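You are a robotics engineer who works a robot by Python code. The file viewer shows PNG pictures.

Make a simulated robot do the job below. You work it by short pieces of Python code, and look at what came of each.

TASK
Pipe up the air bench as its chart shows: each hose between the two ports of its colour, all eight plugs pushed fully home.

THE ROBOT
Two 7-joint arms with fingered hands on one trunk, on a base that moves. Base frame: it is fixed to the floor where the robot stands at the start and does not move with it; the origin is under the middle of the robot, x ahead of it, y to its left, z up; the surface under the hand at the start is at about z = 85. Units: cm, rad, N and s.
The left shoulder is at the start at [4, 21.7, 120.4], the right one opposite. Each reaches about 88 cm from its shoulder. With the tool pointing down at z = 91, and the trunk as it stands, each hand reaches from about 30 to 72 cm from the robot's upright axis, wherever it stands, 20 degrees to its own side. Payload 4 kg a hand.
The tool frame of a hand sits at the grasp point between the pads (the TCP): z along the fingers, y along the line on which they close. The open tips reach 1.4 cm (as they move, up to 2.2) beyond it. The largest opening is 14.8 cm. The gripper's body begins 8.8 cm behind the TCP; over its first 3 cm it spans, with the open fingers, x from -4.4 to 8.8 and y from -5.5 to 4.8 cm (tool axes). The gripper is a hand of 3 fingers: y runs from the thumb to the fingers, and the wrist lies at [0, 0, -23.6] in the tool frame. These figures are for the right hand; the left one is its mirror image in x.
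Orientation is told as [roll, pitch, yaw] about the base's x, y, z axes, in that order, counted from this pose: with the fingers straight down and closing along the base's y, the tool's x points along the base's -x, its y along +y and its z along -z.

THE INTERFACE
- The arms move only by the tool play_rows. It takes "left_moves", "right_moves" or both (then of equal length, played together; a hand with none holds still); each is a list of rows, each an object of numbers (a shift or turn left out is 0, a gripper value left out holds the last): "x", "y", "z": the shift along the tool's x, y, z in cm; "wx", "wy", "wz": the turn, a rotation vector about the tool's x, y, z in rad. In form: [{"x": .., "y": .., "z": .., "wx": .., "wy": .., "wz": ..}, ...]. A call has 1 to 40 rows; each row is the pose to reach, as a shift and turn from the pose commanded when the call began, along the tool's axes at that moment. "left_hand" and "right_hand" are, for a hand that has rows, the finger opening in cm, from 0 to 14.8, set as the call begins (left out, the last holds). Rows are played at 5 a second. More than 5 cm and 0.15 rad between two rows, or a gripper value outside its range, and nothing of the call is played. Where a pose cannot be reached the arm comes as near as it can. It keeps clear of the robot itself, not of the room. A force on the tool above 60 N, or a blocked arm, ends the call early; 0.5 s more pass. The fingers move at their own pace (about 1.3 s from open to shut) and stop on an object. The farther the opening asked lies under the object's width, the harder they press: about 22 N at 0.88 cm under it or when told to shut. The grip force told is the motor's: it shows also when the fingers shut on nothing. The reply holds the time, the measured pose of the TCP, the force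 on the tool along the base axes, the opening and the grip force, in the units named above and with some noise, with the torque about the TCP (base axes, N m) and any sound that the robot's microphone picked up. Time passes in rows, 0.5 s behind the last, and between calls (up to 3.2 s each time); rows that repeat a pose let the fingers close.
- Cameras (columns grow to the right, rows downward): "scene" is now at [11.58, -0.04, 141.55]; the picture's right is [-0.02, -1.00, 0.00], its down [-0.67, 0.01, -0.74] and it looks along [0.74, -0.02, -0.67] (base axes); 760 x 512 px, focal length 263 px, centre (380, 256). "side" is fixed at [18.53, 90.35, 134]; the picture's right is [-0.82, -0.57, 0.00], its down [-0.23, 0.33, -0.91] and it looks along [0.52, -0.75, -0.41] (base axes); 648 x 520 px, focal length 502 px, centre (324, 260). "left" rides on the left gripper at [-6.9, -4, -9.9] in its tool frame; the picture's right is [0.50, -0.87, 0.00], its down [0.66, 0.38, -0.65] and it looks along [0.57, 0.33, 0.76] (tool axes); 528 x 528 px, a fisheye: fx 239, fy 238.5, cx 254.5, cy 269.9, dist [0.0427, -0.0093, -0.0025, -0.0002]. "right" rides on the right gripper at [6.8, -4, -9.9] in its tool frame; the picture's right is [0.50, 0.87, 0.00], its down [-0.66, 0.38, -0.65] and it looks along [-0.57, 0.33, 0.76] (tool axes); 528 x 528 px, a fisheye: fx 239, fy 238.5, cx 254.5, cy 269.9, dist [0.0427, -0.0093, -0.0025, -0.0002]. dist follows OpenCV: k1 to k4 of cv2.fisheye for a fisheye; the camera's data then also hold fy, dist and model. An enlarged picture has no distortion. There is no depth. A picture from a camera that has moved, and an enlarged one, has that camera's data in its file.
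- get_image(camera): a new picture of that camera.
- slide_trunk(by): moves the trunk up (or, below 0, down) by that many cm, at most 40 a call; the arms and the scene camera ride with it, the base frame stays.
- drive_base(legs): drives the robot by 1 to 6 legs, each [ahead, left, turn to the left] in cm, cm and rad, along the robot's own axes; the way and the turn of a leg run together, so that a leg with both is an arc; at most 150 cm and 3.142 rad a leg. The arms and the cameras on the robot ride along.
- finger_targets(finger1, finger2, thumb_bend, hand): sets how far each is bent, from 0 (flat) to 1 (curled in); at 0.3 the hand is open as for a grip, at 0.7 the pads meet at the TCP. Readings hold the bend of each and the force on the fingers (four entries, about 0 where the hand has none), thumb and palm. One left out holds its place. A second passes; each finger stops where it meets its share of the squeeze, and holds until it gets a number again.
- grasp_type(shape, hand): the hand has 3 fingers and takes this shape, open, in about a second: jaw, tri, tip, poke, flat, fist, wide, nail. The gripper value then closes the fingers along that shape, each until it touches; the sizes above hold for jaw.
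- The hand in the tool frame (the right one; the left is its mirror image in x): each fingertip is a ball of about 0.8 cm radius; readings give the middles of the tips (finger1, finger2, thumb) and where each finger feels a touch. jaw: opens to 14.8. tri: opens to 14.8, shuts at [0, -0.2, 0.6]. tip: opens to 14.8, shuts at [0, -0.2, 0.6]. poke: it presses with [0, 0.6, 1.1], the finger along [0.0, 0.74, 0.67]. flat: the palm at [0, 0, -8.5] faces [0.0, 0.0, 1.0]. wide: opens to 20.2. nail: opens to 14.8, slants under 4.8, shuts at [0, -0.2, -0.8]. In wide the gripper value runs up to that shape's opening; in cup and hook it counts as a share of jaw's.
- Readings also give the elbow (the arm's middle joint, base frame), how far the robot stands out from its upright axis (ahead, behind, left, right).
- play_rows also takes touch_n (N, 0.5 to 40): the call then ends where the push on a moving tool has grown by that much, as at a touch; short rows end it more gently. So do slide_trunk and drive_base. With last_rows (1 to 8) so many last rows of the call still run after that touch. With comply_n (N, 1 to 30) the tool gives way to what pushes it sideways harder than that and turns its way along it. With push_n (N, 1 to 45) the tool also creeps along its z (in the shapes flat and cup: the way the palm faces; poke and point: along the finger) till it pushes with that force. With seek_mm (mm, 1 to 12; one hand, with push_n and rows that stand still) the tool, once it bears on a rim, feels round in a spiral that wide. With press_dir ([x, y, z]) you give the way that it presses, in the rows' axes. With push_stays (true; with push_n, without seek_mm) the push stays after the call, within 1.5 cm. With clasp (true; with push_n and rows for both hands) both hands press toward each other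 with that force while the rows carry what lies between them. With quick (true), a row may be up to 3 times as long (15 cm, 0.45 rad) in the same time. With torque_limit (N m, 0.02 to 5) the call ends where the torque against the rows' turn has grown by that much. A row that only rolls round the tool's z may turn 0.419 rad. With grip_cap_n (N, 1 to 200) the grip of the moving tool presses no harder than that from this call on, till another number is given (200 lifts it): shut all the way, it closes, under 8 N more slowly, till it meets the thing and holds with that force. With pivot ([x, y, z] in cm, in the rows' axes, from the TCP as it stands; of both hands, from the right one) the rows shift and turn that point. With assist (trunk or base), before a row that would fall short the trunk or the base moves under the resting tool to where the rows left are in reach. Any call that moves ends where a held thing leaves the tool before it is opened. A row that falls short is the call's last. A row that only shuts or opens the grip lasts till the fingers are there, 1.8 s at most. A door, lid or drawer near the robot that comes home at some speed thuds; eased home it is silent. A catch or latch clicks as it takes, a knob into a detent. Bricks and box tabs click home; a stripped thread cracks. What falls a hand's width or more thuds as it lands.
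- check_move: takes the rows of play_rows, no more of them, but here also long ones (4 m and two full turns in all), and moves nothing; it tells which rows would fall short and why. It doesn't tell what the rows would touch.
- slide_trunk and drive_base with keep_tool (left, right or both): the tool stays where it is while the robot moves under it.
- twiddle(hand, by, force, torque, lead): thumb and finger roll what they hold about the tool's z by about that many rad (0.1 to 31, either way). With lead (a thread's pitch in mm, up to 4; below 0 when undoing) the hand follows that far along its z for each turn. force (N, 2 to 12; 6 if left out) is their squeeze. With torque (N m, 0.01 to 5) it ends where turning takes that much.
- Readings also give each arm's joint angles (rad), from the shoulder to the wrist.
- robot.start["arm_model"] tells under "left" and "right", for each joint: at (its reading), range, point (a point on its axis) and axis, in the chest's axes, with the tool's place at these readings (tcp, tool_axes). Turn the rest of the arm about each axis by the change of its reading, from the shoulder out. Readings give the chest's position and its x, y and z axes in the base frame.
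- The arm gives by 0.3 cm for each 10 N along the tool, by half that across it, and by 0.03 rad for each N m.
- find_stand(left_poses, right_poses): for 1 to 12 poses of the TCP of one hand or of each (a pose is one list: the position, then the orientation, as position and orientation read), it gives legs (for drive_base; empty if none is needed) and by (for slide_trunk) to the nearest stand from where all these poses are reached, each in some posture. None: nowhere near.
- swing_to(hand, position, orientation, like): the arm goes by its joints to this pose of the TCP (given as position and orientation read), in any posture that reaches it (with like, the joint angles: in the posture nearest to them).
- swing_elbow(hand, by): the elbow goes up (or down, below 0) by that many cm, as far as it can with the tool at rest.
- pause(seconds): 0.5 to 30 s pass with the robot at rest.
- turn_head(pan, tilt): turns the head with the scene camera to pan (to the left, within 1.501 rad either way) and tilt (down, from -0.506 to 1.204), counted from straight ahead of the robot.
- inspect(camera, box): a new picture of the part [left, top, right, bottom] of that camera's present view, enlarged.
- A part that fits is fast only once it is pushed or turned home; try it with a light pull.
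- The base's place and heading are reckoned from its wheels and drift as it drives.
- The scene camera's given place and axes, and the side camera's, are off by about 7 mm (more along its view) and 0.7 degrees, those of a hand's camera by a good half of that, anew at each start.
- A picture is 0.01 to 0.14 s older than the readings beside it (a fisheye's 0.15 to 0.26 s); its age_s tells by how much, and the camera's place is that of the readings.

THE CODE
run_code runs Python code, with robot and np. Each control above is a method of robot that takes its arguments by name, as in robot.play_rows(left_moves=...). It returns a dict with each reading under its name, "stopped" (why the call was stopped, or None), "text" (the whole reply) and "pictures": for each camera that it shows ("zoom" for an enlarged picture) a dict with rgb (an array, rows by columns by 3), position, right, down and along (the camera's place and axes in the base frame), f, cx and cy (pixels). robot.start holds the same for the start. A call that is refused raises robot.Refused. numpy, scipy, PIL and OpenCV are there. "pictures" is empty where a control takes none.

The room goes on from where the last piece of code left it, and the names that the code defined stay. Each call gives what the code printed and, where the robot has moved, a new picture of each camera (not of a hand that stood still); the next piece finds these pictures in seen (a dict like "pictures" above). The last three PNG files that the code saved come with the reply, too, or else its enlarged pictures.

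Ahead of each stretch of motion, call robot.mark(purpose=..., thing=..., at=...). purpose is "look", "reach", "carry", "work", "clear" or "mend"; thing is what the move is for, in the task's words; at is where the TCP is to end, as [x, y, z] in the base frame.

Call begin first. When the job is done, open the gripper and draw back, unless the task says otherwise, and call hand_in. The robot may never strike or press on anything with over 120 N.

Request:
begin()

```text
The code runs in /workdir/runs/start0.
time_s: 0.0
left_position: [50.13, 37.11, 118.56]
left_orientation: [0.0, 0.001, 0.001]
left_wrist_force: [-0.6, 0.1, 0.0]
left_wrist_torque: [0.01, 0.0, 0.06]
left_finger_gap: 14.78
left_grasp_force: 0.0
left_shape: jaw
left_bend: [0.3, 0.3, 0.3]
left_finger forces: [0.0, 0.0, 0.0, 0.0, 0.1, 0.0]
left_fingertips: [[-7.11, 4.05, 0.6], [7.05, 4.05, 0.64], [-0.04, -8.2, 0.53]]
left_joint angles: [2.218, 0.88, -1.904, 1.428, -2.016, 2.26, -1.862]
left_elbow: [24.92, 47.94, 135.04]
right_position: [43.83, -11.19, 121.13]
right_orientation: [0.0, 0.002, 0.0]
right_wrist_force: [0.0, 0.1, 0.0]
right_wrist_torque: [0.02, 0.02, 0.01]
right_finger_gap: 14.82
right_grasp_force: 0.1
right_shape: jaw
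right_bend: [0.3, 0.3, 0.3]
right_finger forces: [0.1, 0.0, 0.1, 0.1, 0.0, 0.0]
right_fingertips: [[7.14, 4.05, 0.65], [-7.11, 4.13, 0.61], [-0.03, -8.16, 0.58]]
right_joint angles: [2.061, 0.487, -1.466, 1.698, -1.932, 2.307, 2.025]
right_elbow: [33.52, -36.31, 136.32]
trunk travel left (down, up): [-37.5, 13.1]
robot x, y, heading: [-0.09, 0.02, -0.001]
stands out: [59.6, 27.6, 55.5, 42.6]
chest position: [0.52, 0.14, 120.27]
chest axes: [[1.0, 0.0, -0.0044], [0.0, 1.0, -0.0009], [0.0044, 0.0009, 1.0]]
head pan, tilt: [-0.019, 0.735]
at 0 s; pictures: scene, right, left, side
```

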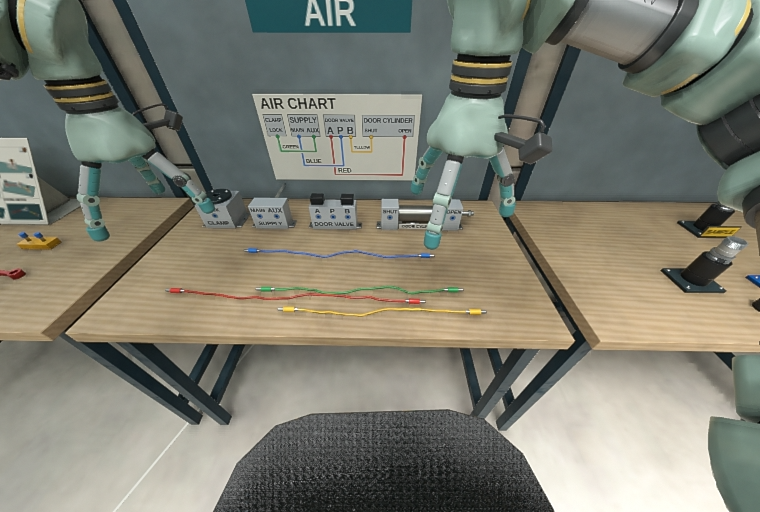

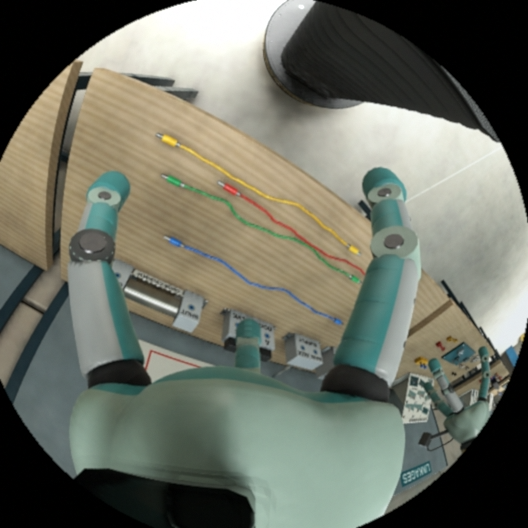

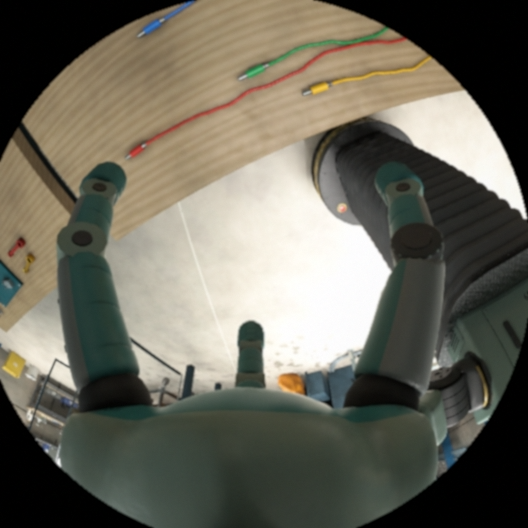

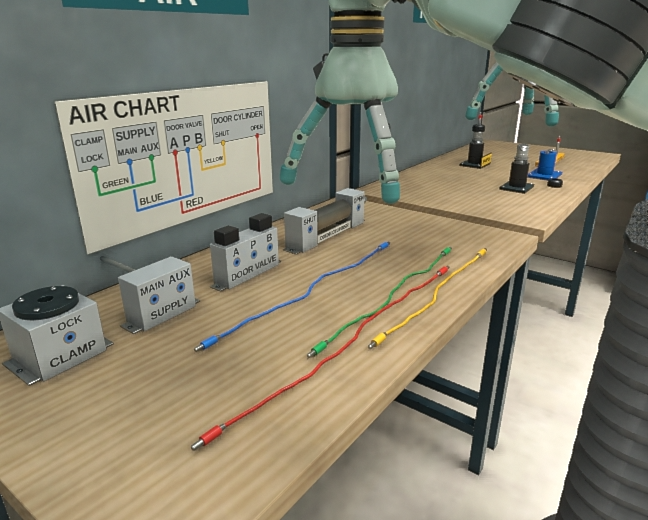

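```python
import json
print(robot.start.keys())
print(robot.start['arm_model'])
for k,v in robot.start['pictures'].items():
    print(k,{a:(b if a!='rgb' else b.shape) for a,b in v.items()})
r1=robot.inspect(camera='scene',box=[245,85,435,190])
r2=robot.inspect(camera='scene',box=[190,180,370,240])
r3=robot.inspect(camera='scene',box=[340,180,490,240])
print({a:(b if a!='rgb' else b.shape) for a,b in r1['pictures']['zoom'].items()})
print(r1['text'])
```

```text
dict_keys(['stopped', 'text', 'time_s', 'left_position', 'left_orientation', 'left_wrist_force', 'left_wrist_torque', 'left_finger_gap', 'left_grasp_force', 'left_shape', 'left_bend', 'left_finger forces', 'left_fingertips', 'left_joint angles', 'left_elbow', 'right_position', 'right_orientation', 'right_wrist_force', 'right_wrist_torque', 'right_finger_gap', 'right_grasp_force', 'right_shape', 'right_bend', 'right_finger forces', 'right_fingertips', 'right_joint angles', 'right_elbow', 'trunk travel left (down, up)', 'robot x, y, heading', 'stands out', 'chest position', 'chest axes', 'head pan, tilt', 'pictures', 'arm_model'])
{'left': {'at': [2.21744, 0.8793, -1.9045, 1.42698, -2.01516, 2.26055, -1.86296], 'range': [[-1.15192, 2.96706], [-0.40143, 2.56563], [-2.56563, 2.56563], [0.03491, 2.51327], [-2.86234, 2.86234], [-2.86234, 2.86234], [-3.00197, 3.00197]], 'point': [[3.47, 14.53, 0.11], [3.47, 21.54, 0.12], [9.03, 29.98, 4.36], [24.33, 47.85, 14.8], [32.99, 46.08, 17.95], [48.9, 36.9, 22.36], [48.94, 36.91, 16.86]], 'axis': [[0.0, -1.0, -0.0009], [-0.606, -0.0007, 0.7954], [-0.5072, -0.7699, -0.3872], [0.3719, 0.2098, -0.9043], [-0.8421, 0.4862, -0.2335], [-0.2542, 0.8284, 0.4992], [-0.0086, -0.0014, 1.0]], 'slides': [False, False, False, False, False, False, False], 'tcp': [49.1, 36.93, -1.21], 'tool_axes':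 [[-1.0, -0.0006, -0.0086], [-0.0006, 1.0, 0.0014], [0.0086, 0.0014, -1.0]]}, 'right': {'at': [2.06141, 0.48677, -1.46677, 1.6989, -1.93173, 2.3075, 2.02406], 'range': [[-1.15192, 2.96706], [-0.40143, 2.56563], [-2.56563, 2.56563], [0.03491, 2.51327], [-2.86234, 2.86234], [-2.86234, 2.86234], [-3.00197, 3.00197]], 'point': [[3.47, -14.75, 0.08], [3.47, -21.77, 0.08], [11.99, -26.9, 4.67], [32.95, -36.23, 16.34], [37.7, -29.01, 19.99], [42.57, -11.42, 24.85], [42.61, -11.41, 19.35]], 'axis': [[0.0, -1.0, -0.0009], [0.475, 0.0008, -0.88], [0.7777, -0.4682, 0.4194], [-0.5152, -0.0926, 0.852], [0.2579, 0.9313, 0.2571], [-0.3757, 0.7794, -0.5013], [0.0069, 0.0018, -1.0]], 'slides': [False, False, False, False, False, False, False], 'tcp': [42.74, -11.37, 1.28], 'tool_axes': [[-1.0, 0.0001, -0.0069], [0.0001, 1.0, 0.0018], [0.0069, 0.0018, -1.0]]}}
scene {'position': array([ 1.1580e+01, -4.0000e-02,  1.4155e+02]), 'right': array([-0.0198, -0.9998,  0.001 ]), 'down': array([-0.674 ,  0.0126, -0.7386]), 'along': array([ 0.7384, -0.0153, -0.6741]), 'f': 263.3, 'cx': 380.0, 'cy': 256.0, 'age_s': 0.043, 'rgb': (512, 760, 3)}
right {'position': array([ 36.99, -15.11, 130.96]), 'right': array([-5.012e-01,  8.653e-01,  8.000e-04]), 'down': array([0.6555, 0.3791, 0.6532]), 'along': array([ 0.5649,  0.3279, -0.7572]), 'f': 239.0, 'cx': 254.5, 'cy': 269.9, 'fy': 238.5, 'dist': array([ 0.0427, -0.0093, -0.0025, -0.0002]), 'model': 'fisheye', 'age_s': 0.224, 'rgb': (528, 528, 3)}
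left {'position': array([ 57.09,  33.15, 128.29]), 'right': array([-0.4987, -0.8667,  0.0015]), 'down': array([-0.6553,  0.3782,  0.6539]), 'along': array([-0.5673,  0.325 , -0.7566]), 'f': 239.0, 'cx': 254.5, 'cy': 269.9, 'fy': 238.5, 'dist': array([ 0.0427, -0.0093, -0.0025, -0.0002]), 'model': 'fisheye', 'age_s': 0.221, 'rgb': (528, 528, 3)}
side {'position': array([ 18.53,  90.35, 134.  ]), 'right': array([-0.82  , -0.5723,  0.    ]), 'down': array([-0.2323,  0.3328, -0.9139]), 'along': array([ 0.523 , -0.7495, -0.4059]), 'f': 501.6, 'cx': 324.0, 'cy': 260.0, 'age_s': 0.107, 'rgb': (520, 648, 3)}
{'position': array([ 1.1580e+01, -4.0000e-02,  1.4155e+02]), 'right': array([-0.0198, -0.9998,  0.001 ]), 'down': array([-0.674 ,  0.0126, -0.7386]), 'along': array([ 0.7384, -0.0153, -0.6741]), 'f': 1053.3, 'cx': 540.0, 'cy': 730.0, 'age_s': 0.043, 'rgb': (512, 760, 3)}
4.00 times; it has an f, cx and cy of its own
at 0 s; pictures: 002_zoom.png, 003_zoom.png, 004_zoom.png
```

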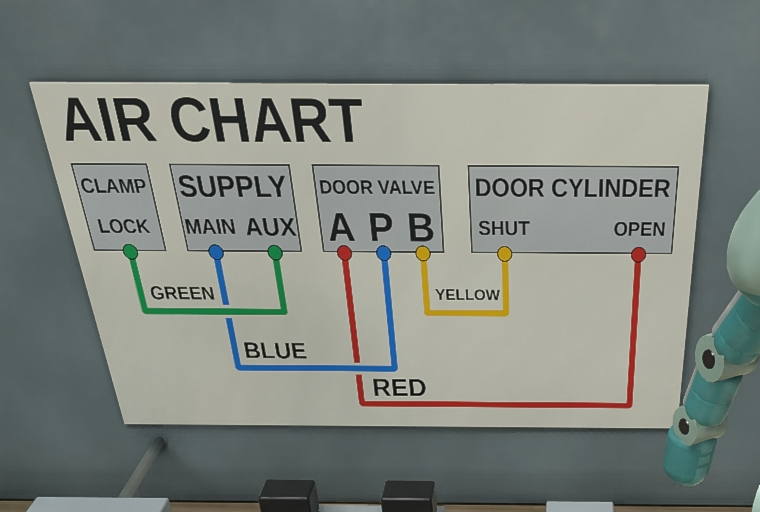

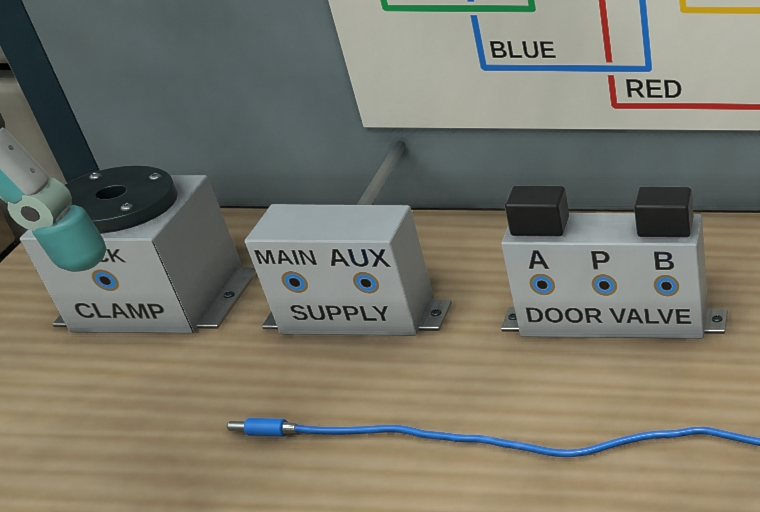

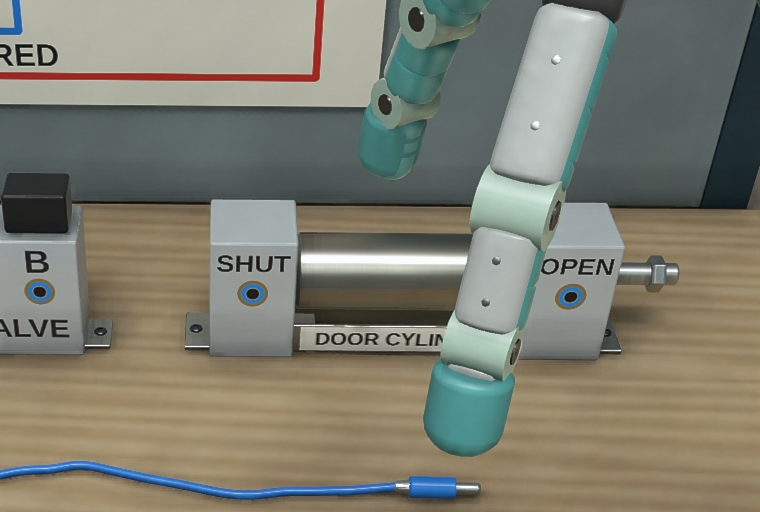

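```python
from PIL import Image
import cv2
Z={}
def zoom(name,cam,box):
    r=robot.inspect(camera=cam,box=box)
    Z[name]=r['pictures']['zoom']
    return Z[name]
Z['s_chart']=r1['pictures']['zoom'];Z['s_L']=r2['pictures']['zoom'];Z['s_R']=r3['pictures']['zoom']
zoom('d1','side',[0,260,200,390]);zoom('d2','side',[190,180,380,300]);zoom('d3','side',[170,320,400,470])
for k in Z: print(k,Z[k]['rgb'].shape,Z[k]['f'],Z[k]['cx'],Z[k]['cy'])
```

```text
s_chart (512, 760, 3) 1053.3 540.0 730.0
s_L (512, 760, 3) 1111.8 802.2 450.2
s_R (512, 760, 3) 1334.2 202.7 489.1
d1 (520, 648, 3) 1625.1 1049.8 49.4
d2 (520, 648, 3) 1710.6 457.0 328.2
d3 (520, 648, 3) 1413.1 433.9 -120.3
at 0 s; pictures: 005_zoom.png, 006_zoom.png, 007_zoom.png
```

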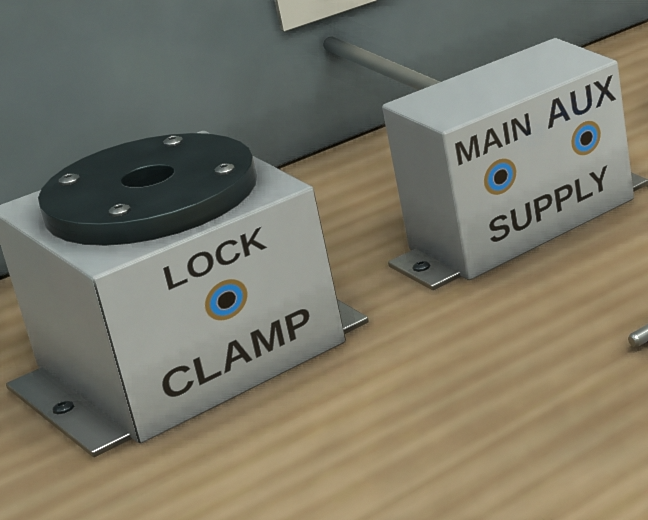

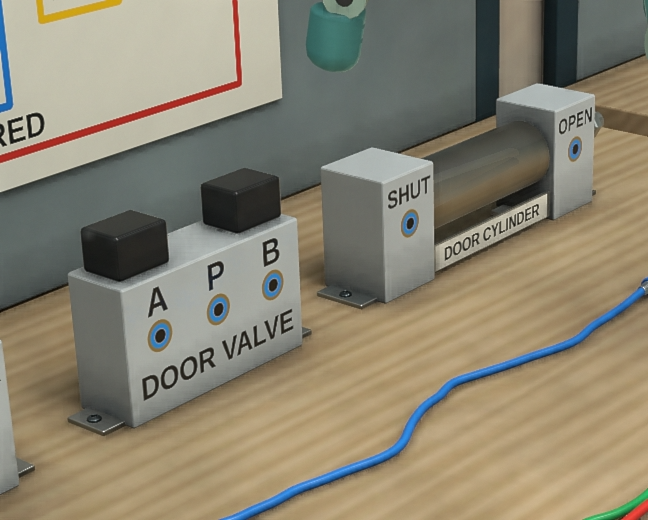

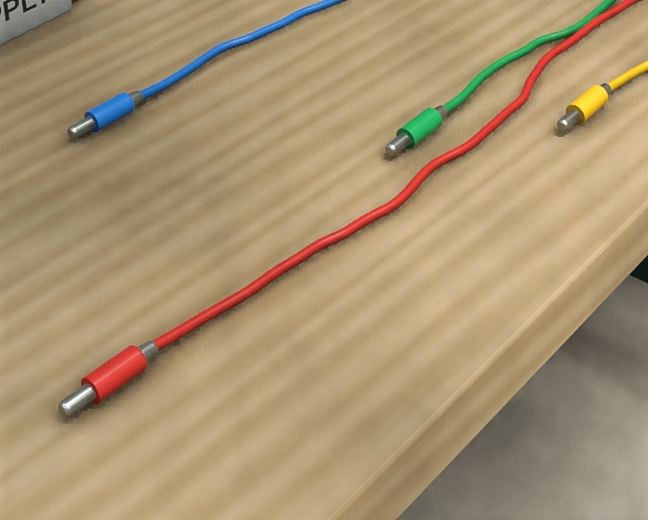

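```python
zoom('s_pL','scene',[160,240,310,325]);zoom('s_pR','scene',[380,240,505,325]);zoom('d4','side',[370,225,500,290])
for k in Z: print(k,Z[k]['rgb'].shape,Z[k]['f'],Z[k]['cx'],Z[k]['cy'])
```

```text
s_chart (512, 760, 3) 1053.3 540.0 730.0
s_L (512, 760, 3) 1111.8 802.2 450.2
s_R (512, 760, 3) 1334.2 202.7 489.1
d1 (520, 648, 3) 1625.1 1049.8 49.4
d2 (520, 648, 3) 1710.6 457.0 328.2
d3 (520, 648, 3) 1413.1 433.9 -120.3
s_pL (512, 760, 3) 1334.2 1114.7 121.7
s_pR (512, 760, 3) 1586.1 3.5 96.4
d4 (520, 648, 3) 2500.1 -229.3 272.5
at 0 s; pictures: 008_zoom.png, 009_zoom.png, 010_zoom.png
```

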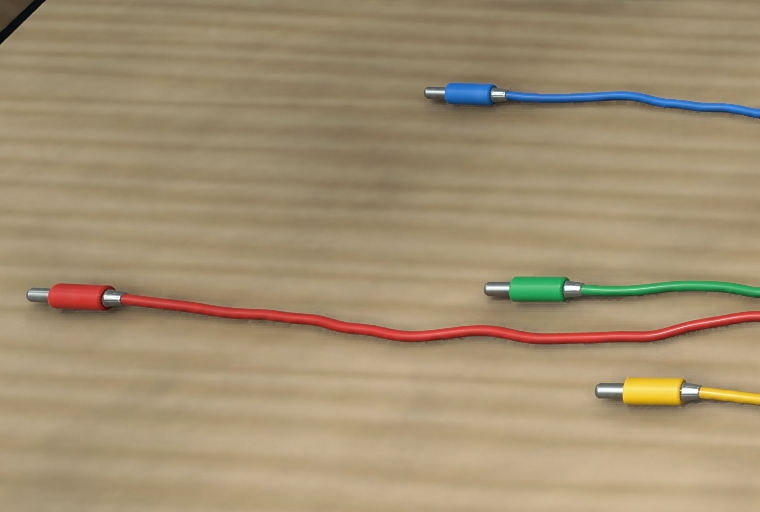

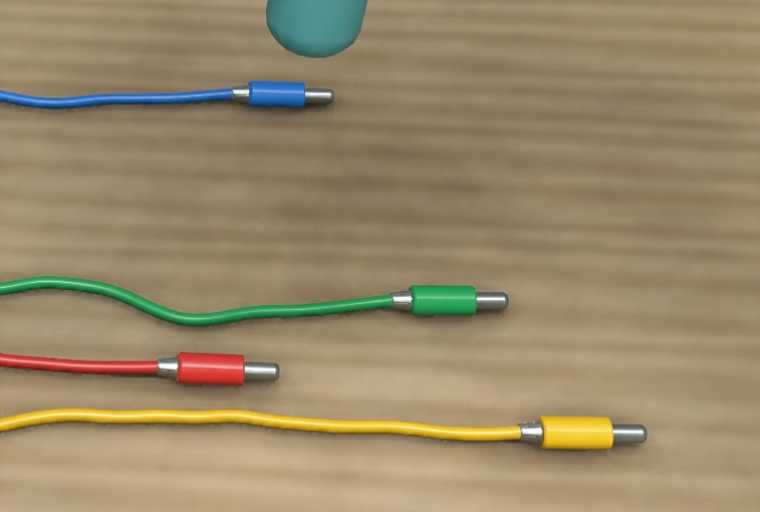

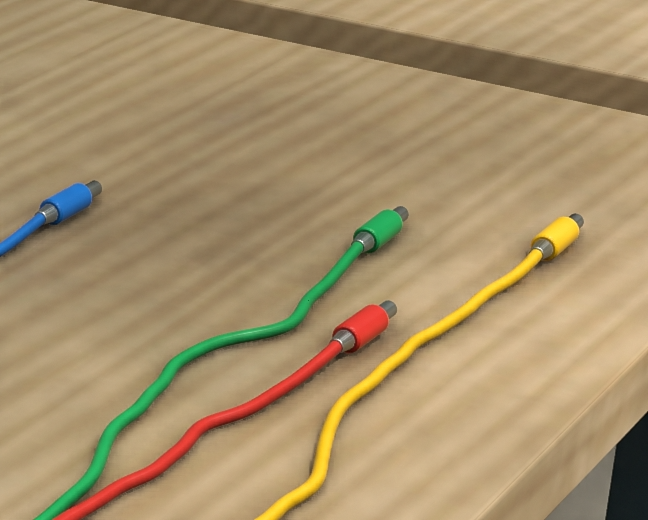

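```python
from scipy.spatial.transform import Rotation as Rot
from scipy.optimize import least_squares
np.set_printoptions(precision=2,suppress=True,linewidth=150)
def camR(c): return np.array([c['right'],c['down'],c['along']],float).T
def ray(c,u,v):
    if c.get('model')=='fisheye':
        K=np.array([[c['f'],0,c['cx']],[0,c['fy'],c['cy']],[0,0,1]])
        xd=(u-c['cx'])/c['f'];yd=(v-c['cy'])/c['fy'];rd=np.hypot(xd,yd);k=c['dist'];th=rd
        for _ in range(20): th=rd/(1+k[0]*th**2+k[1]*th**4+k[2]*th**6+k[3]*th**8)
        d=np.array([np.sin(th)*xd/max(rd,1e-9),np.sin(th)*yd/max(rd,1e-9),np.cos(th)])
    else:
        d=np.array([(u-c['cx'])/c['f'],(v-c['cy'])/c['f'],1.])
    d=camR(c)@d
    return np.array(c['position'],float),d/np.linalg.norm(d)
def proj(c,P):
    p=np.linalg.solve(camR(c),np.array(P,float)-c['position'])
    if c.get('model')=='fisheye':
        r=np.hypot(p[0],p[1]);th=np.arctan2(r,p[2]);k=c['dist']
        rd=th*(1+k[0]*th**2+k[1]*th**4+k[2]*th**6+k[3]*th**8)
        return np.array([c['cx']+c['f']*rd*p[0]/r,c['cy']+c['fy']*rd*p[1]/r])
    return np.array([c['cx']+c['f']*p[0]/p[2],c['cy']+c['f']*p[1]/p[2]])
def tri(rays):
    A=np.zeros((3,3));b=np.zeros(3)
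    for o,d in rays:
        M=np.eye(3)-np.outer(d,d);A+=M;b+=M@o
    P=np.linalg.solve(A,b)
    return P,[float(np.linalg.norm(np.cross(P-o,d))) for o,d in rays]
def onz(c,u,v,z):
    o,d=ray(c,u,v);return o+d*(z-o[2])/d[2]
obs={
'LOCK':[('s_L',105,280),('d1',227,299)],
'MAIN':[('s_L',294.5,282),('d1',500.5,176.5)],
'AUX':[('s_L',366,283),('d1',586,137.5)],
'A':[('s_L',542,284.5),('d2',160,335.5)],
'P':[('s_L',604,285),('d2',218,309.5)],
'B':[('s_L',666,286),('d2',273,285)],
'SHUT':[('s_R',252.5,293.5),('d2',410,223)],
'OPEN':[('s_R',570.5,297),('d2',575,149)],
'bL':[('s_pL',469.5,94),('d3',110,111)],
'gL':[('s_pL',539,289),('d3',420,127)],
'rL':[('s_pL',79,297),('d3',115,373)],
'yL':[('s_pL',653,391.5),('d3',587,103)],
'bR':[('s_pR',277,94.5),('d4',68,201)],
'gR':[('s_pR',444,300),('d4',379,230)],
'rR':[('s_pR',211,369),('d4',361,327)],
'yR':[('s_pR',576,433),('d4',556,235)],
}
for k,v in obs.items():
    P,e=tri([ray(Z[n],u,w) for n,u,w in v]);print(k,P,np.array(e), onz(Z[v[0][0]],v[0][1],v[0][2],85.7),onz(Z[v[1][0]],v[1][1],v[1][2],85.7))
```

```text
LOCK [91.77 57.09 89.25] [0.36 0.36] [96.5  60.59 85.7 ] [98.33 54.22 85.7 ]
MAIN [91.11 41.01 89.28] [0.35 0.35] [95.87 43.56 85.7 ] [97.65 36.72 85.7 ]
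AUX [90.87 34.97 89.3 ] [0.38 0.38] [95.59 37.14 85.7 ] [97.48 30.1  85.7 ]
A [90.23 20.14 89.36] [0.35 0.35] [95.07 21.42 85.7 ] [96.84 13.89 85.7 ]
P [90.03 14.94 89.37] [0.34 0.34] [94.89 15.89 85.7 ] [96.62  8.22 85.7 ]
B [89.75  9.74 89.4 ] [0.35 0.35] [94.63 10.37 85.7 ] [96.39  2.49 85.7 ]
SHUT [89.15 -5.07 89.49] [0.34 0.34] [94.15 -5.42 85.7 ] [ 95.85 -13.83  85.7 ]
OPEN [ 88.23 -27.    89.55] [0.34 0.34] [ 93.27 -28.85  85.7 ] [ 94.96 -37.94  85.7 ]
bL [77.8  40.51 84.67] [0.31 0.31] [76.13 39.6  85.7 ] [77.04 41.32 85.7 ]
gL [60.86 30.93 84.82] [0.22 0.22] [59.81 30.37 85.7 ] [60.39 31.82 85.7 ]
rL [60.82 56.2  84.76] [0.23 0.23] [59.71 55.13 85.7 ] [60.3  56.76 85.7 ]
yL [53.68 22.9  84.96] [0.22 0.22] [52.86 22.55 85.7 ] [53.41 23.74 85.7 ]
bR [ 73.82 -15.86  85.02] [0.3 0.3] [ 72.64 -15.62  85.7 ] [ 73.49 -14.84  85.7 ]
gR [ 59.33 -21.5   85.06] [0.19 0.19] [ 58.55 -21.21  85.7 ] [ 59.04 -20.32  85.7 ]
rR [ 55.55 -10.21  85.07] [0.2 0.2] [ 54.81 -10.08  85.7 ] [55.32 -9.17 85.7 ]
yR [ 51.68 -25.4   85.29] [0.21 0.21] [ 51.14 -25.16  85.7 ] [ 51.65 -24.71  85.7 ]
at 0 s; pictures: none, as the robot has not moved
```

```python
zoom('h1','side',[260,60,430,210]);zoom('h2','scene',[60,110,230,250]);zoom('h3','right',[40,150,200,400])
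```

```text
at 0 s; pictures: 011_zoom.png, 012_zoom.png, 013_zoom.png
```

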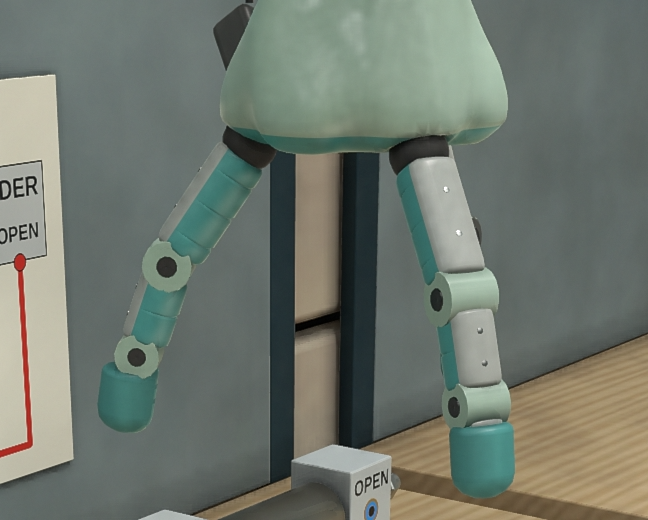

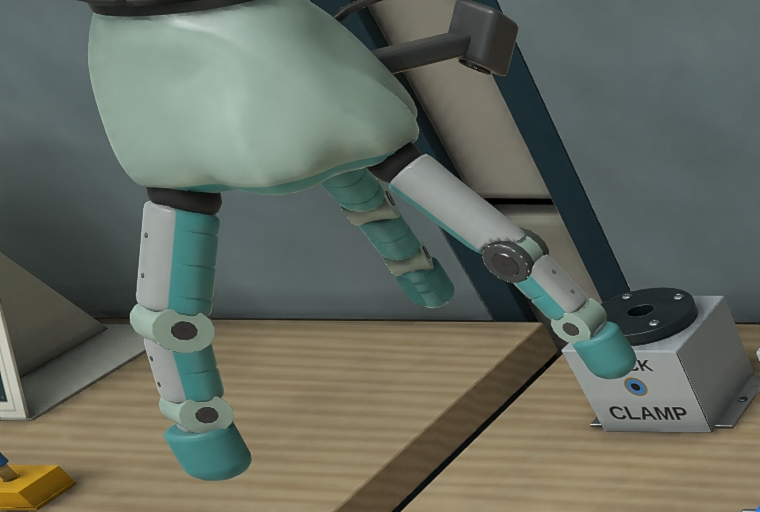

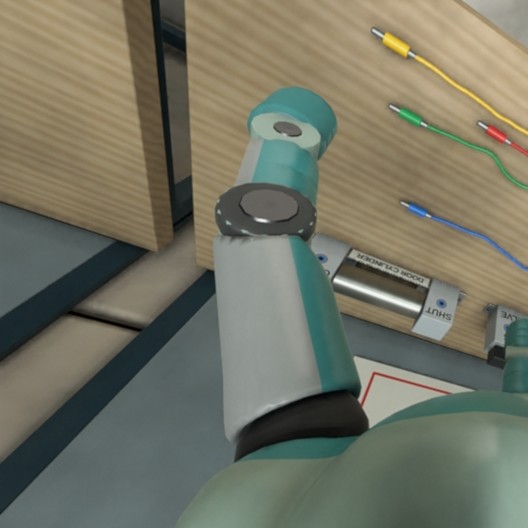

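```python
R0=np.diag([-1.,1,-1])
def Rof(o): return Rot.from_euler('xyz',o).as_matrix()@R0
def ori(R): return Rot.from_matrix(R@R0).as_euler('xyz')
st=robot.start
pL=np.array(st['left_position']);RL=Rof(st['left_orientation'])
c=Z['h1']
for t in st['left_fingertips']: print(proj(c,pL+RL@np.array(t)))
# finger1 of left: radial plane
rad=RL@np.array([-0.866,0.5,0]);n=np.cross(rad,[0,0,1.]);
if n@(c['position']-pL)<0:n=-n
def inplane(u,v,off):
    o,d=ray(c,u,v);s=((pL+n*off-o)@n)/(d@n);P=o+s*d-pL
    return np.array([P@rad,-P[2]])
for nm,u,v,off in [('base',250,146,0),('J2',167,267,1.0),('J3',136,357,0.9),('tipend',125,432,0),('tipL',98,400,0),('tipR',155,400,0),('captop',128,370,0)]:
    print(nm,inplane(u,v,off))
AM=st['arm_model']
def fk_chest(h,q):
    m=AM[h];T=np.eye(4)
    pts=[]
    for i in range(7):
        a=np.array(m['axis'][i]);a=a/np.linalg.norm(a);p=np.array(m['point'][i])
        pts.append(T[:3,:3]@p+T[:3,3])
        Ri=Rot.from_rotvec(a*(q[i]-m['at'][i])).as_matrix()
        Ti=np.eye(4);Ti[:3,:3]=Ri;Ti[:3,3]=p-Ri@p;T=T@Ti
    return T[:3,:3]@np.array(m['tcp'])+T[:3,3],T[:3,:3]@np.array(m['tool_axes']).T,np.array(pts)
def fk(h,q,cp,cR=np.eye(3)):
    p,R,pts=fk_chest(h,q);return cp+cR@p,cR@R,cp+pts@cR.T
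cp=np.array(st['chest position']);cR=np.array(st['chest axes']).T
for h in ['left','right']:
    p,R,pts=fk(h,st[h+'_joint angles'],cp,cR);print(p,st[h+'_position'],ori(R));print(pts)
import inspect as I
print([a for a in dir(robot) if not a.startswith('_')])
```

```text
[152.91 400.95]
[499.34 464.86]
[482.93 360.88]
base [ 4.6  -8.39]
J2 [ 7.42 -4.43]
J3 [ 8.62 -1.22]
tipend [9.24 1.78]
tipL [10.2  0.6]
tipR [8.1  0.56]
captop [ 9.06 -0.53]
[ 49.62  37.09 118.83] [50.13, 37.11, 118.56] [ 0.   -0.01  0.  ]
[[  3.99  14.67 120.35]
 [  3.99  21.68 120.36]
 [  9.56  30.13 124.56]
 [ 24.89  48.02 134.92]
 [ 33.56  46.25 138.04]
 [ 49.48  37.07 142.4 ]
 [ 49.51  37.07 136.9 ]]
[ 43.3  -11.22 121.39] [43.83, -11.19, 121.13] [ 0. -0. -0.]
[[  3.99 -14.61 120.35]
 [  3.99 -21.63 120.35]
 [ 12.53 -26.76 124.91]
 [ 33.54 -36.08 136.49]
 [ 38.32 -28.87 140.12]
 [ 43.22 -11.28 144.96]
 [ 43.24 -11.27 139.46]]
['Refused', 'start']
at 0 s; pictures: none, as the robot has not moved
```

```python
S0=st['pictures']['scene'];D0=st['pictures']['side']
zt=84.3
print('edge',onz(S0,70,335,zt),onz(S0,300,341,zt),onz(S0,568,345,zt))
print('wall',onz(Z['s_L'],230,208,zt),onz(Z['s_L'],470,211,zt),onz(Z['s_R'],150,204,zt),onz(Z['s_R'],660,209,zt))
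ob2={'clampTR':[('s_L',152,239),('d1',313,187)],'clampBR':[('s_L',192,332),('d1',344,342)],'clampBL':[('s_L',70,332),('d1',139,442)],
'supTL':[('s_L',246,241),('d1',444,134)],'supTR':[('s_L',392,242),('d1',617,61)],'supBL':[('s_L',280,333),('d1',469,279)],'supBR':[('s_L',416,335),('d1',633,201)],
'valTL':[('s_L',502,243),('d2',121,291)],'valTR':[('s_L',703,245),('d2',297,219)],'valBL':[('s_L',520,336),('d2',133,427)],'valBR':[('s_L',702,338),('d2',302,345)],
'solA':[('s_L',506,205),('d2',111,242)],'solB':[('s_L',692,207),('d2',280,177)],
'shutTL':[('s_R',209,240),('d2',383,182)],'shutBL':[('s_R',210,355),('d2',385,303)],'openTR':[('s_R',624,243),('d2',595,96)],'openBR':[('s_R',598,359),('d2',592,203)]}
for k,v in ob2.items():
    P,e=tri([ray(Z[n],u,w) for n,u,w in v]);print(k,P,np.array(e))
zoom('x1','scene',[280,270,400,325]);zoom('x2','right',[230,0,528,160]);zoom('x3','left',[290,90,500,300])
```

```text
edge [47.29 74.36 84.3 ] [44.62 18.31 84.3 ] [ 42.37 -45.    84.3 ]
wall [111.37  55.29  84.3 ] [110.35  31.14  84.3 ] [109.51   2.34  84.3 ] [107.95 -39.84  84.3 ]
clampTR [91.72 51.62 93.18] [0.35 0.35]
clampBR [91.63 51.74 83.81] [0.32 0.32]
clampBL [92.11 62.58 83.73] [0.41 0.41]
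supTL [91.43 43.9  93.1 ] [0.36 0.36]
supTR [91.02 31.9  93.15] [0.38 0.38]
supBL [91.29 43.96 83.88] [0.34 0.34]
supBR [90.89 32.08 83.72] [0.28 0.28]
valTL [90.53 22.83 93.24] [0.37 0.37]
valTR [90.2   6.47 93.06] [0.36 0.36]
valBL [90.4  22.91 83.97] [0.37 0.37]
valBR [89.7   7.06 83.98] [0.32 0.32]
solA [91.71 22.22 96.02] [0.35 0.35]
solB [90.94  7.2  96.14] [0.36 0.36]
shutTL [89.34 -2.04 93.59] [0.24 0.24]
shutBL [89.38 -2.15 84.04] [0.32 0.32]
openTR [ 88.26 -29.85  93.59] [0.14 0.14]
openBR [ 88.25 -30.03  84.01] [0.21 0.21]
at 0 s; pictures: 014_zoom.png, 015_zoom.png, 016_zoom.png
```

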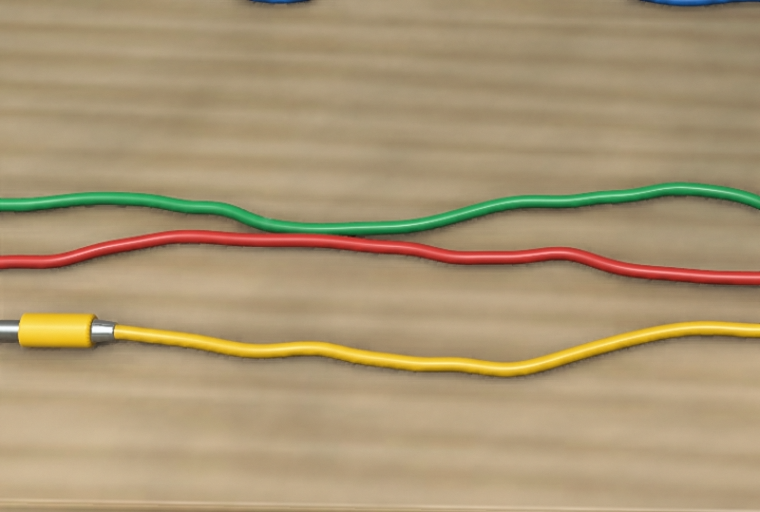

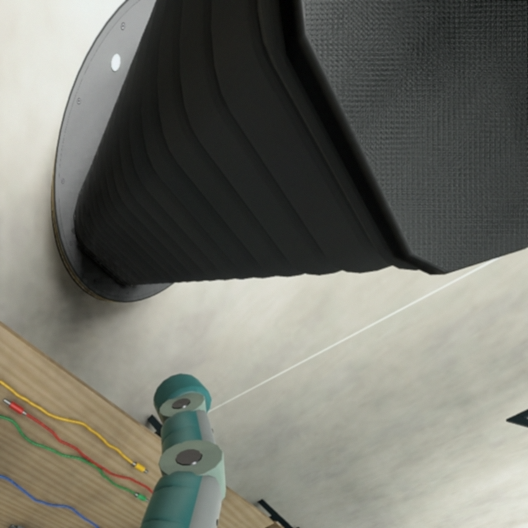

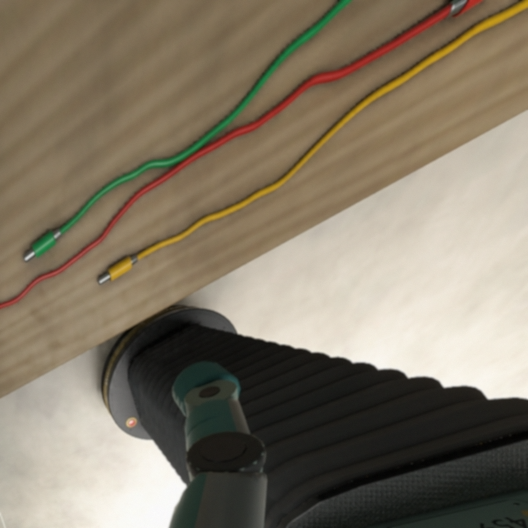

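```python
def rodr(a,t):
    K=np.array([[0,-a[2],a[1]],[a[2],0,-a[0]],[-a[1],a[0],0]]);return np.eye(3)+np.sin(t)*K+(1-np.cos(t))*K@K
AMx={h:(np.array([np.array(a)/np.linalg.norm(a) for a in AM[h]['axis']]),np.array(AM[h]['point']),np.array(AM[h]['at']),np.array(AM[h]['range']),np.array(AM[h]['tcp']),np.array(AM[h]['tool_axes']).T) for h in AM}
def fkj(h,q):
    ax,pt,at,rg,tcp,tR=AMx[h];R=np.eye(3);t=np.zeros(3);P=[];A=[]
    for i in range(7):
        P.append(R@pt[i]+t);A.append(R@ax[i]);Ri=rodr(ax[i],q[i]-at[i]);t=t+R@(pt[i]-Ri@pt[i]);R=R@Ri
    p=R@tcp+t;P=np.array(P);A=np.array(A)
    J=np.vstack([np.cross(A,p-P).T,A.T*20])
    return p,R@tR,J,P
def ik(h,p,R,q0,lim=True,it=60):
    rg=AMx[h][3];q=np.array(q0,float)
    for _ in range(it):
        pp,RR,J,P=fkj(h,q);e=np.r_[p-pp,20*Rot.from_matrix(R@RR.T).as_rotvec()]
        if np.linalg.norm(e)<0.03:break
        dq=J.T@np.linalg.solve(J@J.T+1.0*np.eye(6),e);m=np.abs(dq).max()
        q=q+dq*min(1,0.4/m)
        if lim:q=np.clip(q,rg[:,0],rg[:,1])
    return q,np.linalg.norm(e),P
FD={'right':{'f1':np.array([.866,.5,0]),'f2':np.array([-.866,.5,0]),'th':np.array([0,-1.,0])},'left':{'f1':np.array([-.866,.5,0]),'f2':np.array([.866,.5,0]),'th':np.array([0,-1.,0])}}
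def handR(h,front,yaw,tilt):
    u=np.array([np.cos(yaw),np.sin(yaw),0]);w=np.array([0,0,1.])
    z=-w*np.cos(tilt)+u*np.sin(tilt);f=u*np.cos(tilt)+w*np.sin(tilt)
    ft=FD[h][front]/np.linalg.norm(FD[h][front]);zt=np.array([0,0,1.])
    return np.array([f,np.cross(z,f),z]).T@np.array([ft,np.cross(zt,ft),zt])
rng=np.random.default_rng(0)
def sols(h,p,R,n=25):
    out=[];rg=AMx[h][3]
    for _ in range(n):
        q,e,P=ik(h,p,R,rng.uniform(rg[:,0],rg[:,1]))
        if e<0.1: out.append((q,P))
    return out
base=np.array([20,12,120.3])
for nm,p,yaw in [('pick bR',[73.8,-15.9,86],-np.pi/2),('ins P',[88,15,90],0)]:
    print(nm)
    for q,P in sorted(sols('right',np.array(p)-base,handR('right','f2',yaw,np.radians(25)),50),key=lambda s:(np.sign(s[0][5]),s[1][3][2])): print(q,'elbow',P[3]+base)
```

```text
pick bR
[ 0.7  -0.19  0.14  1.47  0.42 -2.74  1.33] elbow [48.96 -3.38 94.83]
[ 0.7  -0.19  0.14  1.47  0.42 -2.74  1.33] elbow [48.95 -3.36 94.83]
[ 0.75 -0.37  0.41  1.47 -0.17 -2.33  0.84] elbow [49.12  2.22 97.11]
[ 0.77 -0.4   0.48  1.47 -0.28 -2.25  0.77] elbow [49.23  3.24 97.79]
[ 1.    0.47 -1.01  1.47  1.99 -2.86  2.51] elbow [ 52.79 -23.95 103.58]
[ 1.    0.47 -1.01  1.47  1.99 -2.86  2.51] elbow [ 52.79 -23.95 103.58]
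[ 1.07  0.5  -1.15  1.47  1.92 -2.66  2.4 ] elbow [ 53.39 -24.92 105.6 ]
[ 1.49  0.52 -1.88  1.47  1.92 -1.93  2.15] elbow [ 56.38 -25.53 117.01]
[ 1.67  0.44 -2.21  1.47  1.98 -1.63  2.05] elbow [ 57.5  -23.26 122.03]
[ 1.78  0.35 -2.45  1.47  2.05 -1.4   1.96] elbow [ 58.17 -20.38 125.46]
[ 1.82  0.29 -2.57  1.47  2.1  -1.28  1.91] elbow [ 58.43 -18.53 126.99]
[ 0.69 -0.15  0.08  1.47  1.15  2.86  2.03] elbow [48.99 -4.66 94.58]
[ 0.69 -0.15  0.08  1.47  1.15  2.86  2.03] elbow [48.99 -4.66 94.58]
[ 1.06  0.5  -1.13  1.47  2.8   2.69 -3.  ] elbow [ 53.29 -24.8  105.29]
[ 1.35  0.55 -1.63  1.47 -2.75  2.16 -2.42] elbow [ 55.41 -26.19 113.08]
[ 1.39  0.54 -1.7   1.47 -2.66  2.09 -2.36] elbow [ 55.7  -26.09 114.25]
[ 1.53  0.51 -1.96  1.47 -2.39  1.86 -2.2 ] elbow [ 56.66 -25.16 118.18]
[ 1.82  0.29 -2.57  1.47 -1.76  1.28 -1.95] elbow [ 58.43 -18.54 126.99]
ins P
[ 1.   -0.32 -0.33  0.9   0.52 -1.87  0.  ] elbow [ 53.97   2.64 104.31]
[ 1.08 -0.18 -0.71  0.9   0.87 -1.84  0.2 ] elbow [ 56.02  -1.3  105.82]
[ 1.09 -0.17 -0.74  0.9   0.9  -1.83  0.21] elbow [ 56.19  -1.59 106.04]
[ 1.1  -0.16 -0.77  0.9   0.92 -1.83  0.22] elbow [ 56.32  -1.85 106.21]
[ 1.12 -0.14 -0.82  0.9   0.97 -1.81  0.24] elbow [ 56.62  -2.31 106.64]
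[ 1.36 -0.03 -1.46  0.9   1.42 -1.52  0.39] elbow [ 59.14  -5.52 113.13]
[ 1.41 -0.03 -1.6   0.91  1.51 -1.44  0.4 ] elbow [ 59.45  -5.61 114.8 ]
[ 1.66 -0.12 -2.24  0.9   1.95 -1.03  0.33] elbow [ 59.43  -2.93 122.01]
[ 1.72 -0.18 -2.42  0.9   2.11 -0.91  0.27] elbow [ 59.    -1.41 123.59]
[ 0.99 -0.36 -0.24  0.9   2.38  1.86  1.9 ] elbow [ 53.47   3.73 104.24]
[ 0.98 -0.4  -0.13  0.9   2.29  1.84  1.86] elbow [ 52.97   4.87 104.3 ]
[ 0.98 -0.4  -0.13  0.9   2.29  1.84  1.86] elbow [ 52.97   4.87 104.3 ]
[ 1.26 -0.06 -1.23  0.9  -2.86  1.64  2.51] elbow [ 58.43  -4.89 110.52]
[ 1.26 -0.06 -1.23  0.9  -2.86  1.64  2.51] elbow [ 58.43  -4.89 110.52]
[ 1.26 -0.06 -1.23  0.9  -2.86  1.64  2.51] elbow [ 58.43  -4.89 110.52]
[ 1.26 -0.06 -1.23  0.9  -2.86  1.64  2.51] elbow [ 58.43  -4.89 110.52]
[ 1.26 -0.06 -1.23  0.9  -2.86  1.64  2.51] elbow [ 58.43  -4.92 110.54]
[ 1.61 -0.09 -2.09  0.9  -1.92  1.13  2.9 ] elbow [ 59.66  -4.01 120.41]
at 0 s; pictures: none, as the robot has not moved
```

```python
PT={k:tri([ray(Z[n],u,w) for n,u,w in v])[0] for k,v in obs.items()}
jobs={'left':[('bL','MAIN'),('gL','LOCK'),('rL','A'),('yL','B')],'right':[('bR','P'),('gR','AUX'),('rR','OPEN'),('yR','SHUT')]}
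def margin(h,q):
    rg=AMx[h][3];return np.minimum(q-rg[:,0],rg[:,1]-q).min()
def ikm(h,p,R,q0,it=50):
    rg=AMx[h][3];q=np.array(q0,float)
    for k in range(it):
        pp,RR,J,P=fkj(h,q);e=np.r_[p-pp,20*Rot.from_matrix(R@RR.T).as_rotvec()]
        Ji=J.T@np.linalg.inv(J@J.T+0.5*np.eye(6))
        g=np.exp(-(q-rg[:,0])/0.25)-np.exp(-(rg[:,1]-q)/0.25)
        n=np.linalg.svd(J)[2][-1]
        dq=Ji@e+(n*(n@g)*0.3 if k<it-6 else 0)
        q=q+dq*min(1,0.3/max(np.abs(dq).max(),1e-9));q=np.clip(q,rg[:,0],rg[:,1])
    return q,np.linalg.norm(e),P
seed={'right':np.array([1.6,0.4,-2,1.4,-2,1.8,0]),'left':np.array([1.6,0.4,-2,1.4,-2,1.8,0])}
import time;t0=time.time()
for bx,dz in [(20,0),(20,8),(25,8)]:
  base=np.array([bx,15,120.3+dz])
  for front in ['f1','th']:
    out=[]
    for h in jobs:
        for a,b in jobs[h]:
            for p,yaw in [(PT[a]+[0,0,1],np.pi/2 if h=='left' else -np.pi/2),(PT[b]-[1.5,0,0],-0.04)]:
                q,e,P=ikm(h,p-base,handR(h,front,yaw,np.radians(18)),seed[h])
                out.append(margin(h,q) if e<0.2 else -e)
                if (bx,dz)==(20,8): print(h,a,b,q,P[3]+base,round(e,2))
    print(bx,dz,front,np.array(out))
print(time.time()-t0)
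```

```text
20 0 f1 [  0.62   0.79   0.55   0.47   0.4    0.5    0.44   0.18   0.59   0.34   0.39 -14.2    0.28   0.81   0.21   0.75]
20 0 th [  0.62   0.82   0.46   0.5    0.38   0.51   0.3    0.18   0.57   0.34   0.37 -18.55   0.28   0.88   0.21   0.74]
left bL MAIN [ 1.37  0.39 -1.94  1.1  -2.24  1.57 -0.16] [ 57.5   47.71 120.68] 0.0
left bL MAIN [ 1.36  0.43 -1.76  0.83 -1.96  1.11 -1.96] [ 57.04  49.04 120.69] 0.0
left gL LOCK [ 1.42  0.38 -2.06  1.84 -2.39  1.68  0.53] [ 57.74  47.79 121.94] 0.0
left gL LOCK [ 1.29  0.34 -1.69  0.03 -1.55  1.18 -2.83] [ 56.32  49.96 119.25] 0.81
left rL A [ 1.38  1.01 -2.01  1.84 -2.5   1.54  0.04] [ 44.59  66.03 123.15] 0.0
left rL A [ 1.36  0.04 -1.79  0.71 -2.09  1.2  -1.68] [ 59.14  35.02 120.14] 0.0
left yL B [ 1.39  0.17 -2.08  1.94 -2.39  1.75  0.81] [ 59.12  40.08 120.71] 0.0
left yL B [ 1.32 -0.28 -1.84  0.33 -1.99  1.21 -1.76] [ 54.47  19.62 118.65] 1.15
right bR P [ 1.4   0.57 -1.97  1.35 -2.29  1.56 -0.08] [ 55.02 -24.25 121.89] 0.0
right bR P [ 1.33 -0.16 -1.77  0.46 -2.09  1.23 -1.68] [ 57.93   1.89 119.42] 0.0
right gR AUX [ 1.41  0.93 -2.06  1.95 -2.53  1.6   0.19] [ 46.91 -34.45 123.19] 0.0
right gR AUX [ 1.33 -0.3  -2.04  0.36 -1.89  1.23 -1.44] [ 54.17  10.02 117.48] 17.74
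right rR OPEN [ 1.43  0.66 -2.13  2.1  -2.54  1.68  0.56] [ 53.45 -27.   122.51] 0.0
right rR OPEN [ 1.34  0.67 -1.73  0.8  -1.84  1.08 -2.18] [ 53.04 -27.13 121.04] 0.0
right yR SHUT [ 1.36  1.15 -2.07  2.17 -2.69  1.63  0.21] [ 40.19 -38.98 123.31] 0.0
right yR SHUT [ 1.39  0.39 -1.82  1.01 -2.1   1.15 -1.62] [ 57.67 -17.95 121.45] 0.0
20 8 f1 [  0.63   0.79   0.47  -0.81   0.36   0.44   0.47  -1.15   0.57   0.24   0.33 -17.74   0.32   0.77   0.17   0.75]
left bL MAIN [ 1.36  0.39 -1.92  1.1  -2.26  1.59  1.92] [ 57.42  47.79 120.44] 0.0
left bL MAIN [ 1.33  0.43 -1.69  0.83 -2.03  1.15  0.12] [ 56.85  49.14 120.05] 0.0
left gL LOCK [ 1.35  0.42 -1.96  1.83 -2.49  1.8   2.54] [ 56.94  48.74 119.84] 0.0
left gL LOCK [ 1.3   0.49 -1.67  0.38 -1.68  1.12 -0.49] [ 57.17  47.15 118.69] 0.72
left rL A [ 1.35  1.02 -1.97  1.84 -2.52  1.56  2.11] [ 44.34  66.12 122.75] 0.0
left rL A [ 1.35  0.04 -1.76  0.71 -2.12  1.21  0.41] [ 59.08  35.07 119.9 ] 0.0
left yL B [ 1.26  0.23 -1.91  1.94 -2.59  1.99  2.73] [ 57.66  42.06 116.45] 0.0
left yL B [ 1.32 -0.25 -1.82  0.39 -2.03  1.21  0.38] [ 54.94  20.42 118.79] 1.03
right bR P [ 1.39  0.58 -1.94  1.35 -2.31  1.58  2.  ] [ 54.87 -24.38 121.56] 0.0
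right bR P [ 1.32 -0.16 -1.75  0.46 -2.12  1.24  0.42] [ 57.92   1.86 119.33] 0.0
right gR AUX [ 1.38  0.94 -2.01  1.95 -2.55  1.63  2.26] [ 46.54 -34.65 122.61] 0.0
right gR AUX [ 1.29 -0.3  -1.91  0.33 -2.07  1.29  0.62] [ 54.01  10.15 117.25] 19.5
right rR OPEN [ 1.35  0.69 -2.02  2.1  -2.61  1.79  2.56] [ 52.35 -27.93 120.57] 0.0
right rR OPEN [ 1.3   0.67 -1.63  0.8  -1.94  1.12 -0.1 ] [ 52.79 -27.2  120.25] 0.0
right yR SHUT [ 1.32  1.16 -2.03  2.17 -2.71  1.65  2.28] [ 39.84 -39.09 122.88] 0.0
right yR SHUT [ 1.37  0.39 -1.77  1.01 -2.14  1.18  0.46] [ 57.53 -18.07 120.95] 0.0
20 8 th [  0.61   0.79   0.38  -0.72   0.34   0.44   0.27  -1.03   0.55   0.24   0.31 -19.5    0.25   0.76   0.16   0.72]
25 8 f1 [  0.57   0.75   0.41   0.77   0.26   0.58   0.42   0.31   0.5    0.43   0.23 -14.34   0.23   0.79   0.04   0.64]
25 8 th [  0.54   0.71   0.28   0.86   0.25   0.58   0.17   0.31   0.47   0.43   0.21 -19.74   0.14   0.81   0.04   0.61]
6.523108005523682
at 0 s; pictures: none, as the robot has not moved
```

```python
def evalset(items,bx,by,dz,front,tilt,hd=0,verbose=False):
    base=np.array([bx,by,120.3+dz]);Rb=Rot.from_euler('z',hd).as_matrix();out=[]
    for h,k in items:
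        if len(k)==2 and k[1] in 'LR': p,yaw=PT[k]+[0,0,1],(np.pi/2 if h=='left' else -np.pi/2)
        else: p,yaw=PT[k]-[1.2,0,0],-0.04
        q,e,P=ikm(h,Rb.T@(p-base),Rb.T@handR(h,front,yaw,np.radians(tilt)),seed[h],it=35)
        out.append(margin(h,q) if e<0.2 else -e)
        if verbose: print(h,k,q,Rb@P[3]+base,round(e,2))
    return np.array(out)
set1=[('left','bL'),('right','bR'),('left','MAIN'),('right','P'),('left','gL'),('right','gR'),('left','LOCK'),('right','AUX'),('left','rL'),('right','rR')]
set2=[('left','A'),('right','OPEN'),('left','yL'),('right','yR'),('left','B'),('right','SHUT')]
for tilt in [20,27]:
  for dz in [-4,0]:
    for by in [30,34,38]: print(tilt,dz,by,evalset(set1,19,by,dz,'f1',tilt))
    for by in [0,5]: print(tilt,dz,by,evalset(set2,19,by,dz,'f1',tilt))
```

```text
20 -4 30 [ 0.48  0.59  0.61  0.71  0.41  0.38  0.76 -0.76  0.47  0.32]
20 -4 34 [0.37 0.6  0.52 0.73 0.31 0.4  0.76 0.25 0.49 0.33]
20 -4 38 [0.25 0.62 0.41 0.73 0.2  0.43 0.75 0.39 0.53 0.32]
20 -4 0 [0.74 0.73 0.22 0.13 0.63 0.51]
20 -4 5 [0.73 0.73 0.27 0.12 0.51 0.63]
20 0 30 [ 0.46  0.59  0.6   0.7   0.4   0.38  0.77 -1.33  0.48  0.31]
20 0 34 [0.35 0.6  0.5  0.73 0.3  0.41 0.76 0.22 0.52 0.3 ]
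20 0 38 [0.22 0.63 0.39 0.73 0.19 0.45 0.74 0.37 0.54 0.31]
20 0 0 [0.74 0.72 0.27 0.18 0.61 0.49]
20 0 5 [0.71 0.74 0.32 0.17 0.49 0.62]
27 -4 30 [0.4  0.5  0.68 0.68 0.33 0.27 0.74 0.22 0.47 0.28]
27 -4 34 [0.28 0.5  0.59 0.69 0.22 0.27 0.73 0.36 0.49 0.24]
27 -4 38 [0.13 0.51 0.49 0.7  0.11 0.29 0.72 0.47 0.51 0.22]
27 -4 0 [0.71 0.69 0.26 0.16 0.69 0.56]
27 -4 5 [0.7  0.71 0.32 0.14 0.57 0.67]
27 0 30 [0.37 0.5  0.67 0.66 0.32 0.27 0.74 0.19 0.45 0.24]
27 0 34 [0.25 0.51 0.58 0.68 0.21 0.28 0.73 0.34 0.46 0.22]
27 0 38 [0.07 0.53 0.48 0.69 0.1  0.31 0.72 0.45 0.48 0.2 ]
27 0 0 [0.7  0.69 0.31 0.22 0.67 0.55]
27 0 5 [0.69 0.71 0.37 0.19 0.55 0.64]
at 0 s; pictures: none, as the robot has not moved
```

```python
robot.mark(purpose='reach',thing='blue hose',at=[68.6,71.1,118.6])
r=robot.drive_base(legs=[[18.5,34,0]])
print(r['text'])
```

```text
time_s: 3.2
left_position: [68.83, 70.4, 118.59]
left_orientation: [-0.001, 0.001, -0.003]
left_wrist_force: [-0.3, -0.4, -0.7]
left_wrist_torque: [0.0, -0.01, 0.02]
left_finger_gap: 14.78
left_grasp_force: 0.0
left_shape: jaw
left_bend: [0.3, 0.3, 0.3]
left_finger forces: [0.0, 0.0, 0.0, 0.1, 0.0, 0.0]
left_fingertips: [[-7.11, 4.05, 0.6], [7.05, 4.05, 0.64], [-0.04, -8.2, 0.53]]
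left_joint angles: [2.218, 0.88, -1.904, 1.428, -2.014, 2.262, -1.864]
left_elbow: [43.72, 81.35, 135.12]
right_position: [62.4, 22.01, 121.22]
right_orientation: [0.0, 0.003, -0.003]
right_wrist_force: [-0.6, -0.5, 0.1]
right_wrist_torque: [0.01, 0.02, 0.02]
right_finger_gap: 14.82
right_grasp_force: 0.1
right_shape: jaw
right_bend: [0.3, 0.3, 0.3]
right_finger forces: [0.1, 0.0, 0.1, 0.0, 0.0, 0.1]
right_fingertips: [[7.14, 4.05, 0.65], [-7.11, 4.13, 0.61], [-0.03, -8.16, 0.58]]
right_joint angles: [2.063, 0.487, -1.468, 1.698, -1.93, 2.309, 2.023]
right_elbow: [52.11, -2.79, 136.56]
trunk travel left (down, up): [-37.5, 13.1]
robot x, y, heading: [18.84, 33.37, -0.001]
stands out: [59.5, 27.6, 55.4, 42.6]
chest position: [19.06, 33.5, 120.49]
chest axes: [[1.0, -0.0032, -0.0042], [0.0032, 1.0, -0.0004], [0.0042, 0.0004, 1.0]]
head pan, tilt: [-0.019, 0.735]
at 3 s; pictures: scene, right, left, side
```

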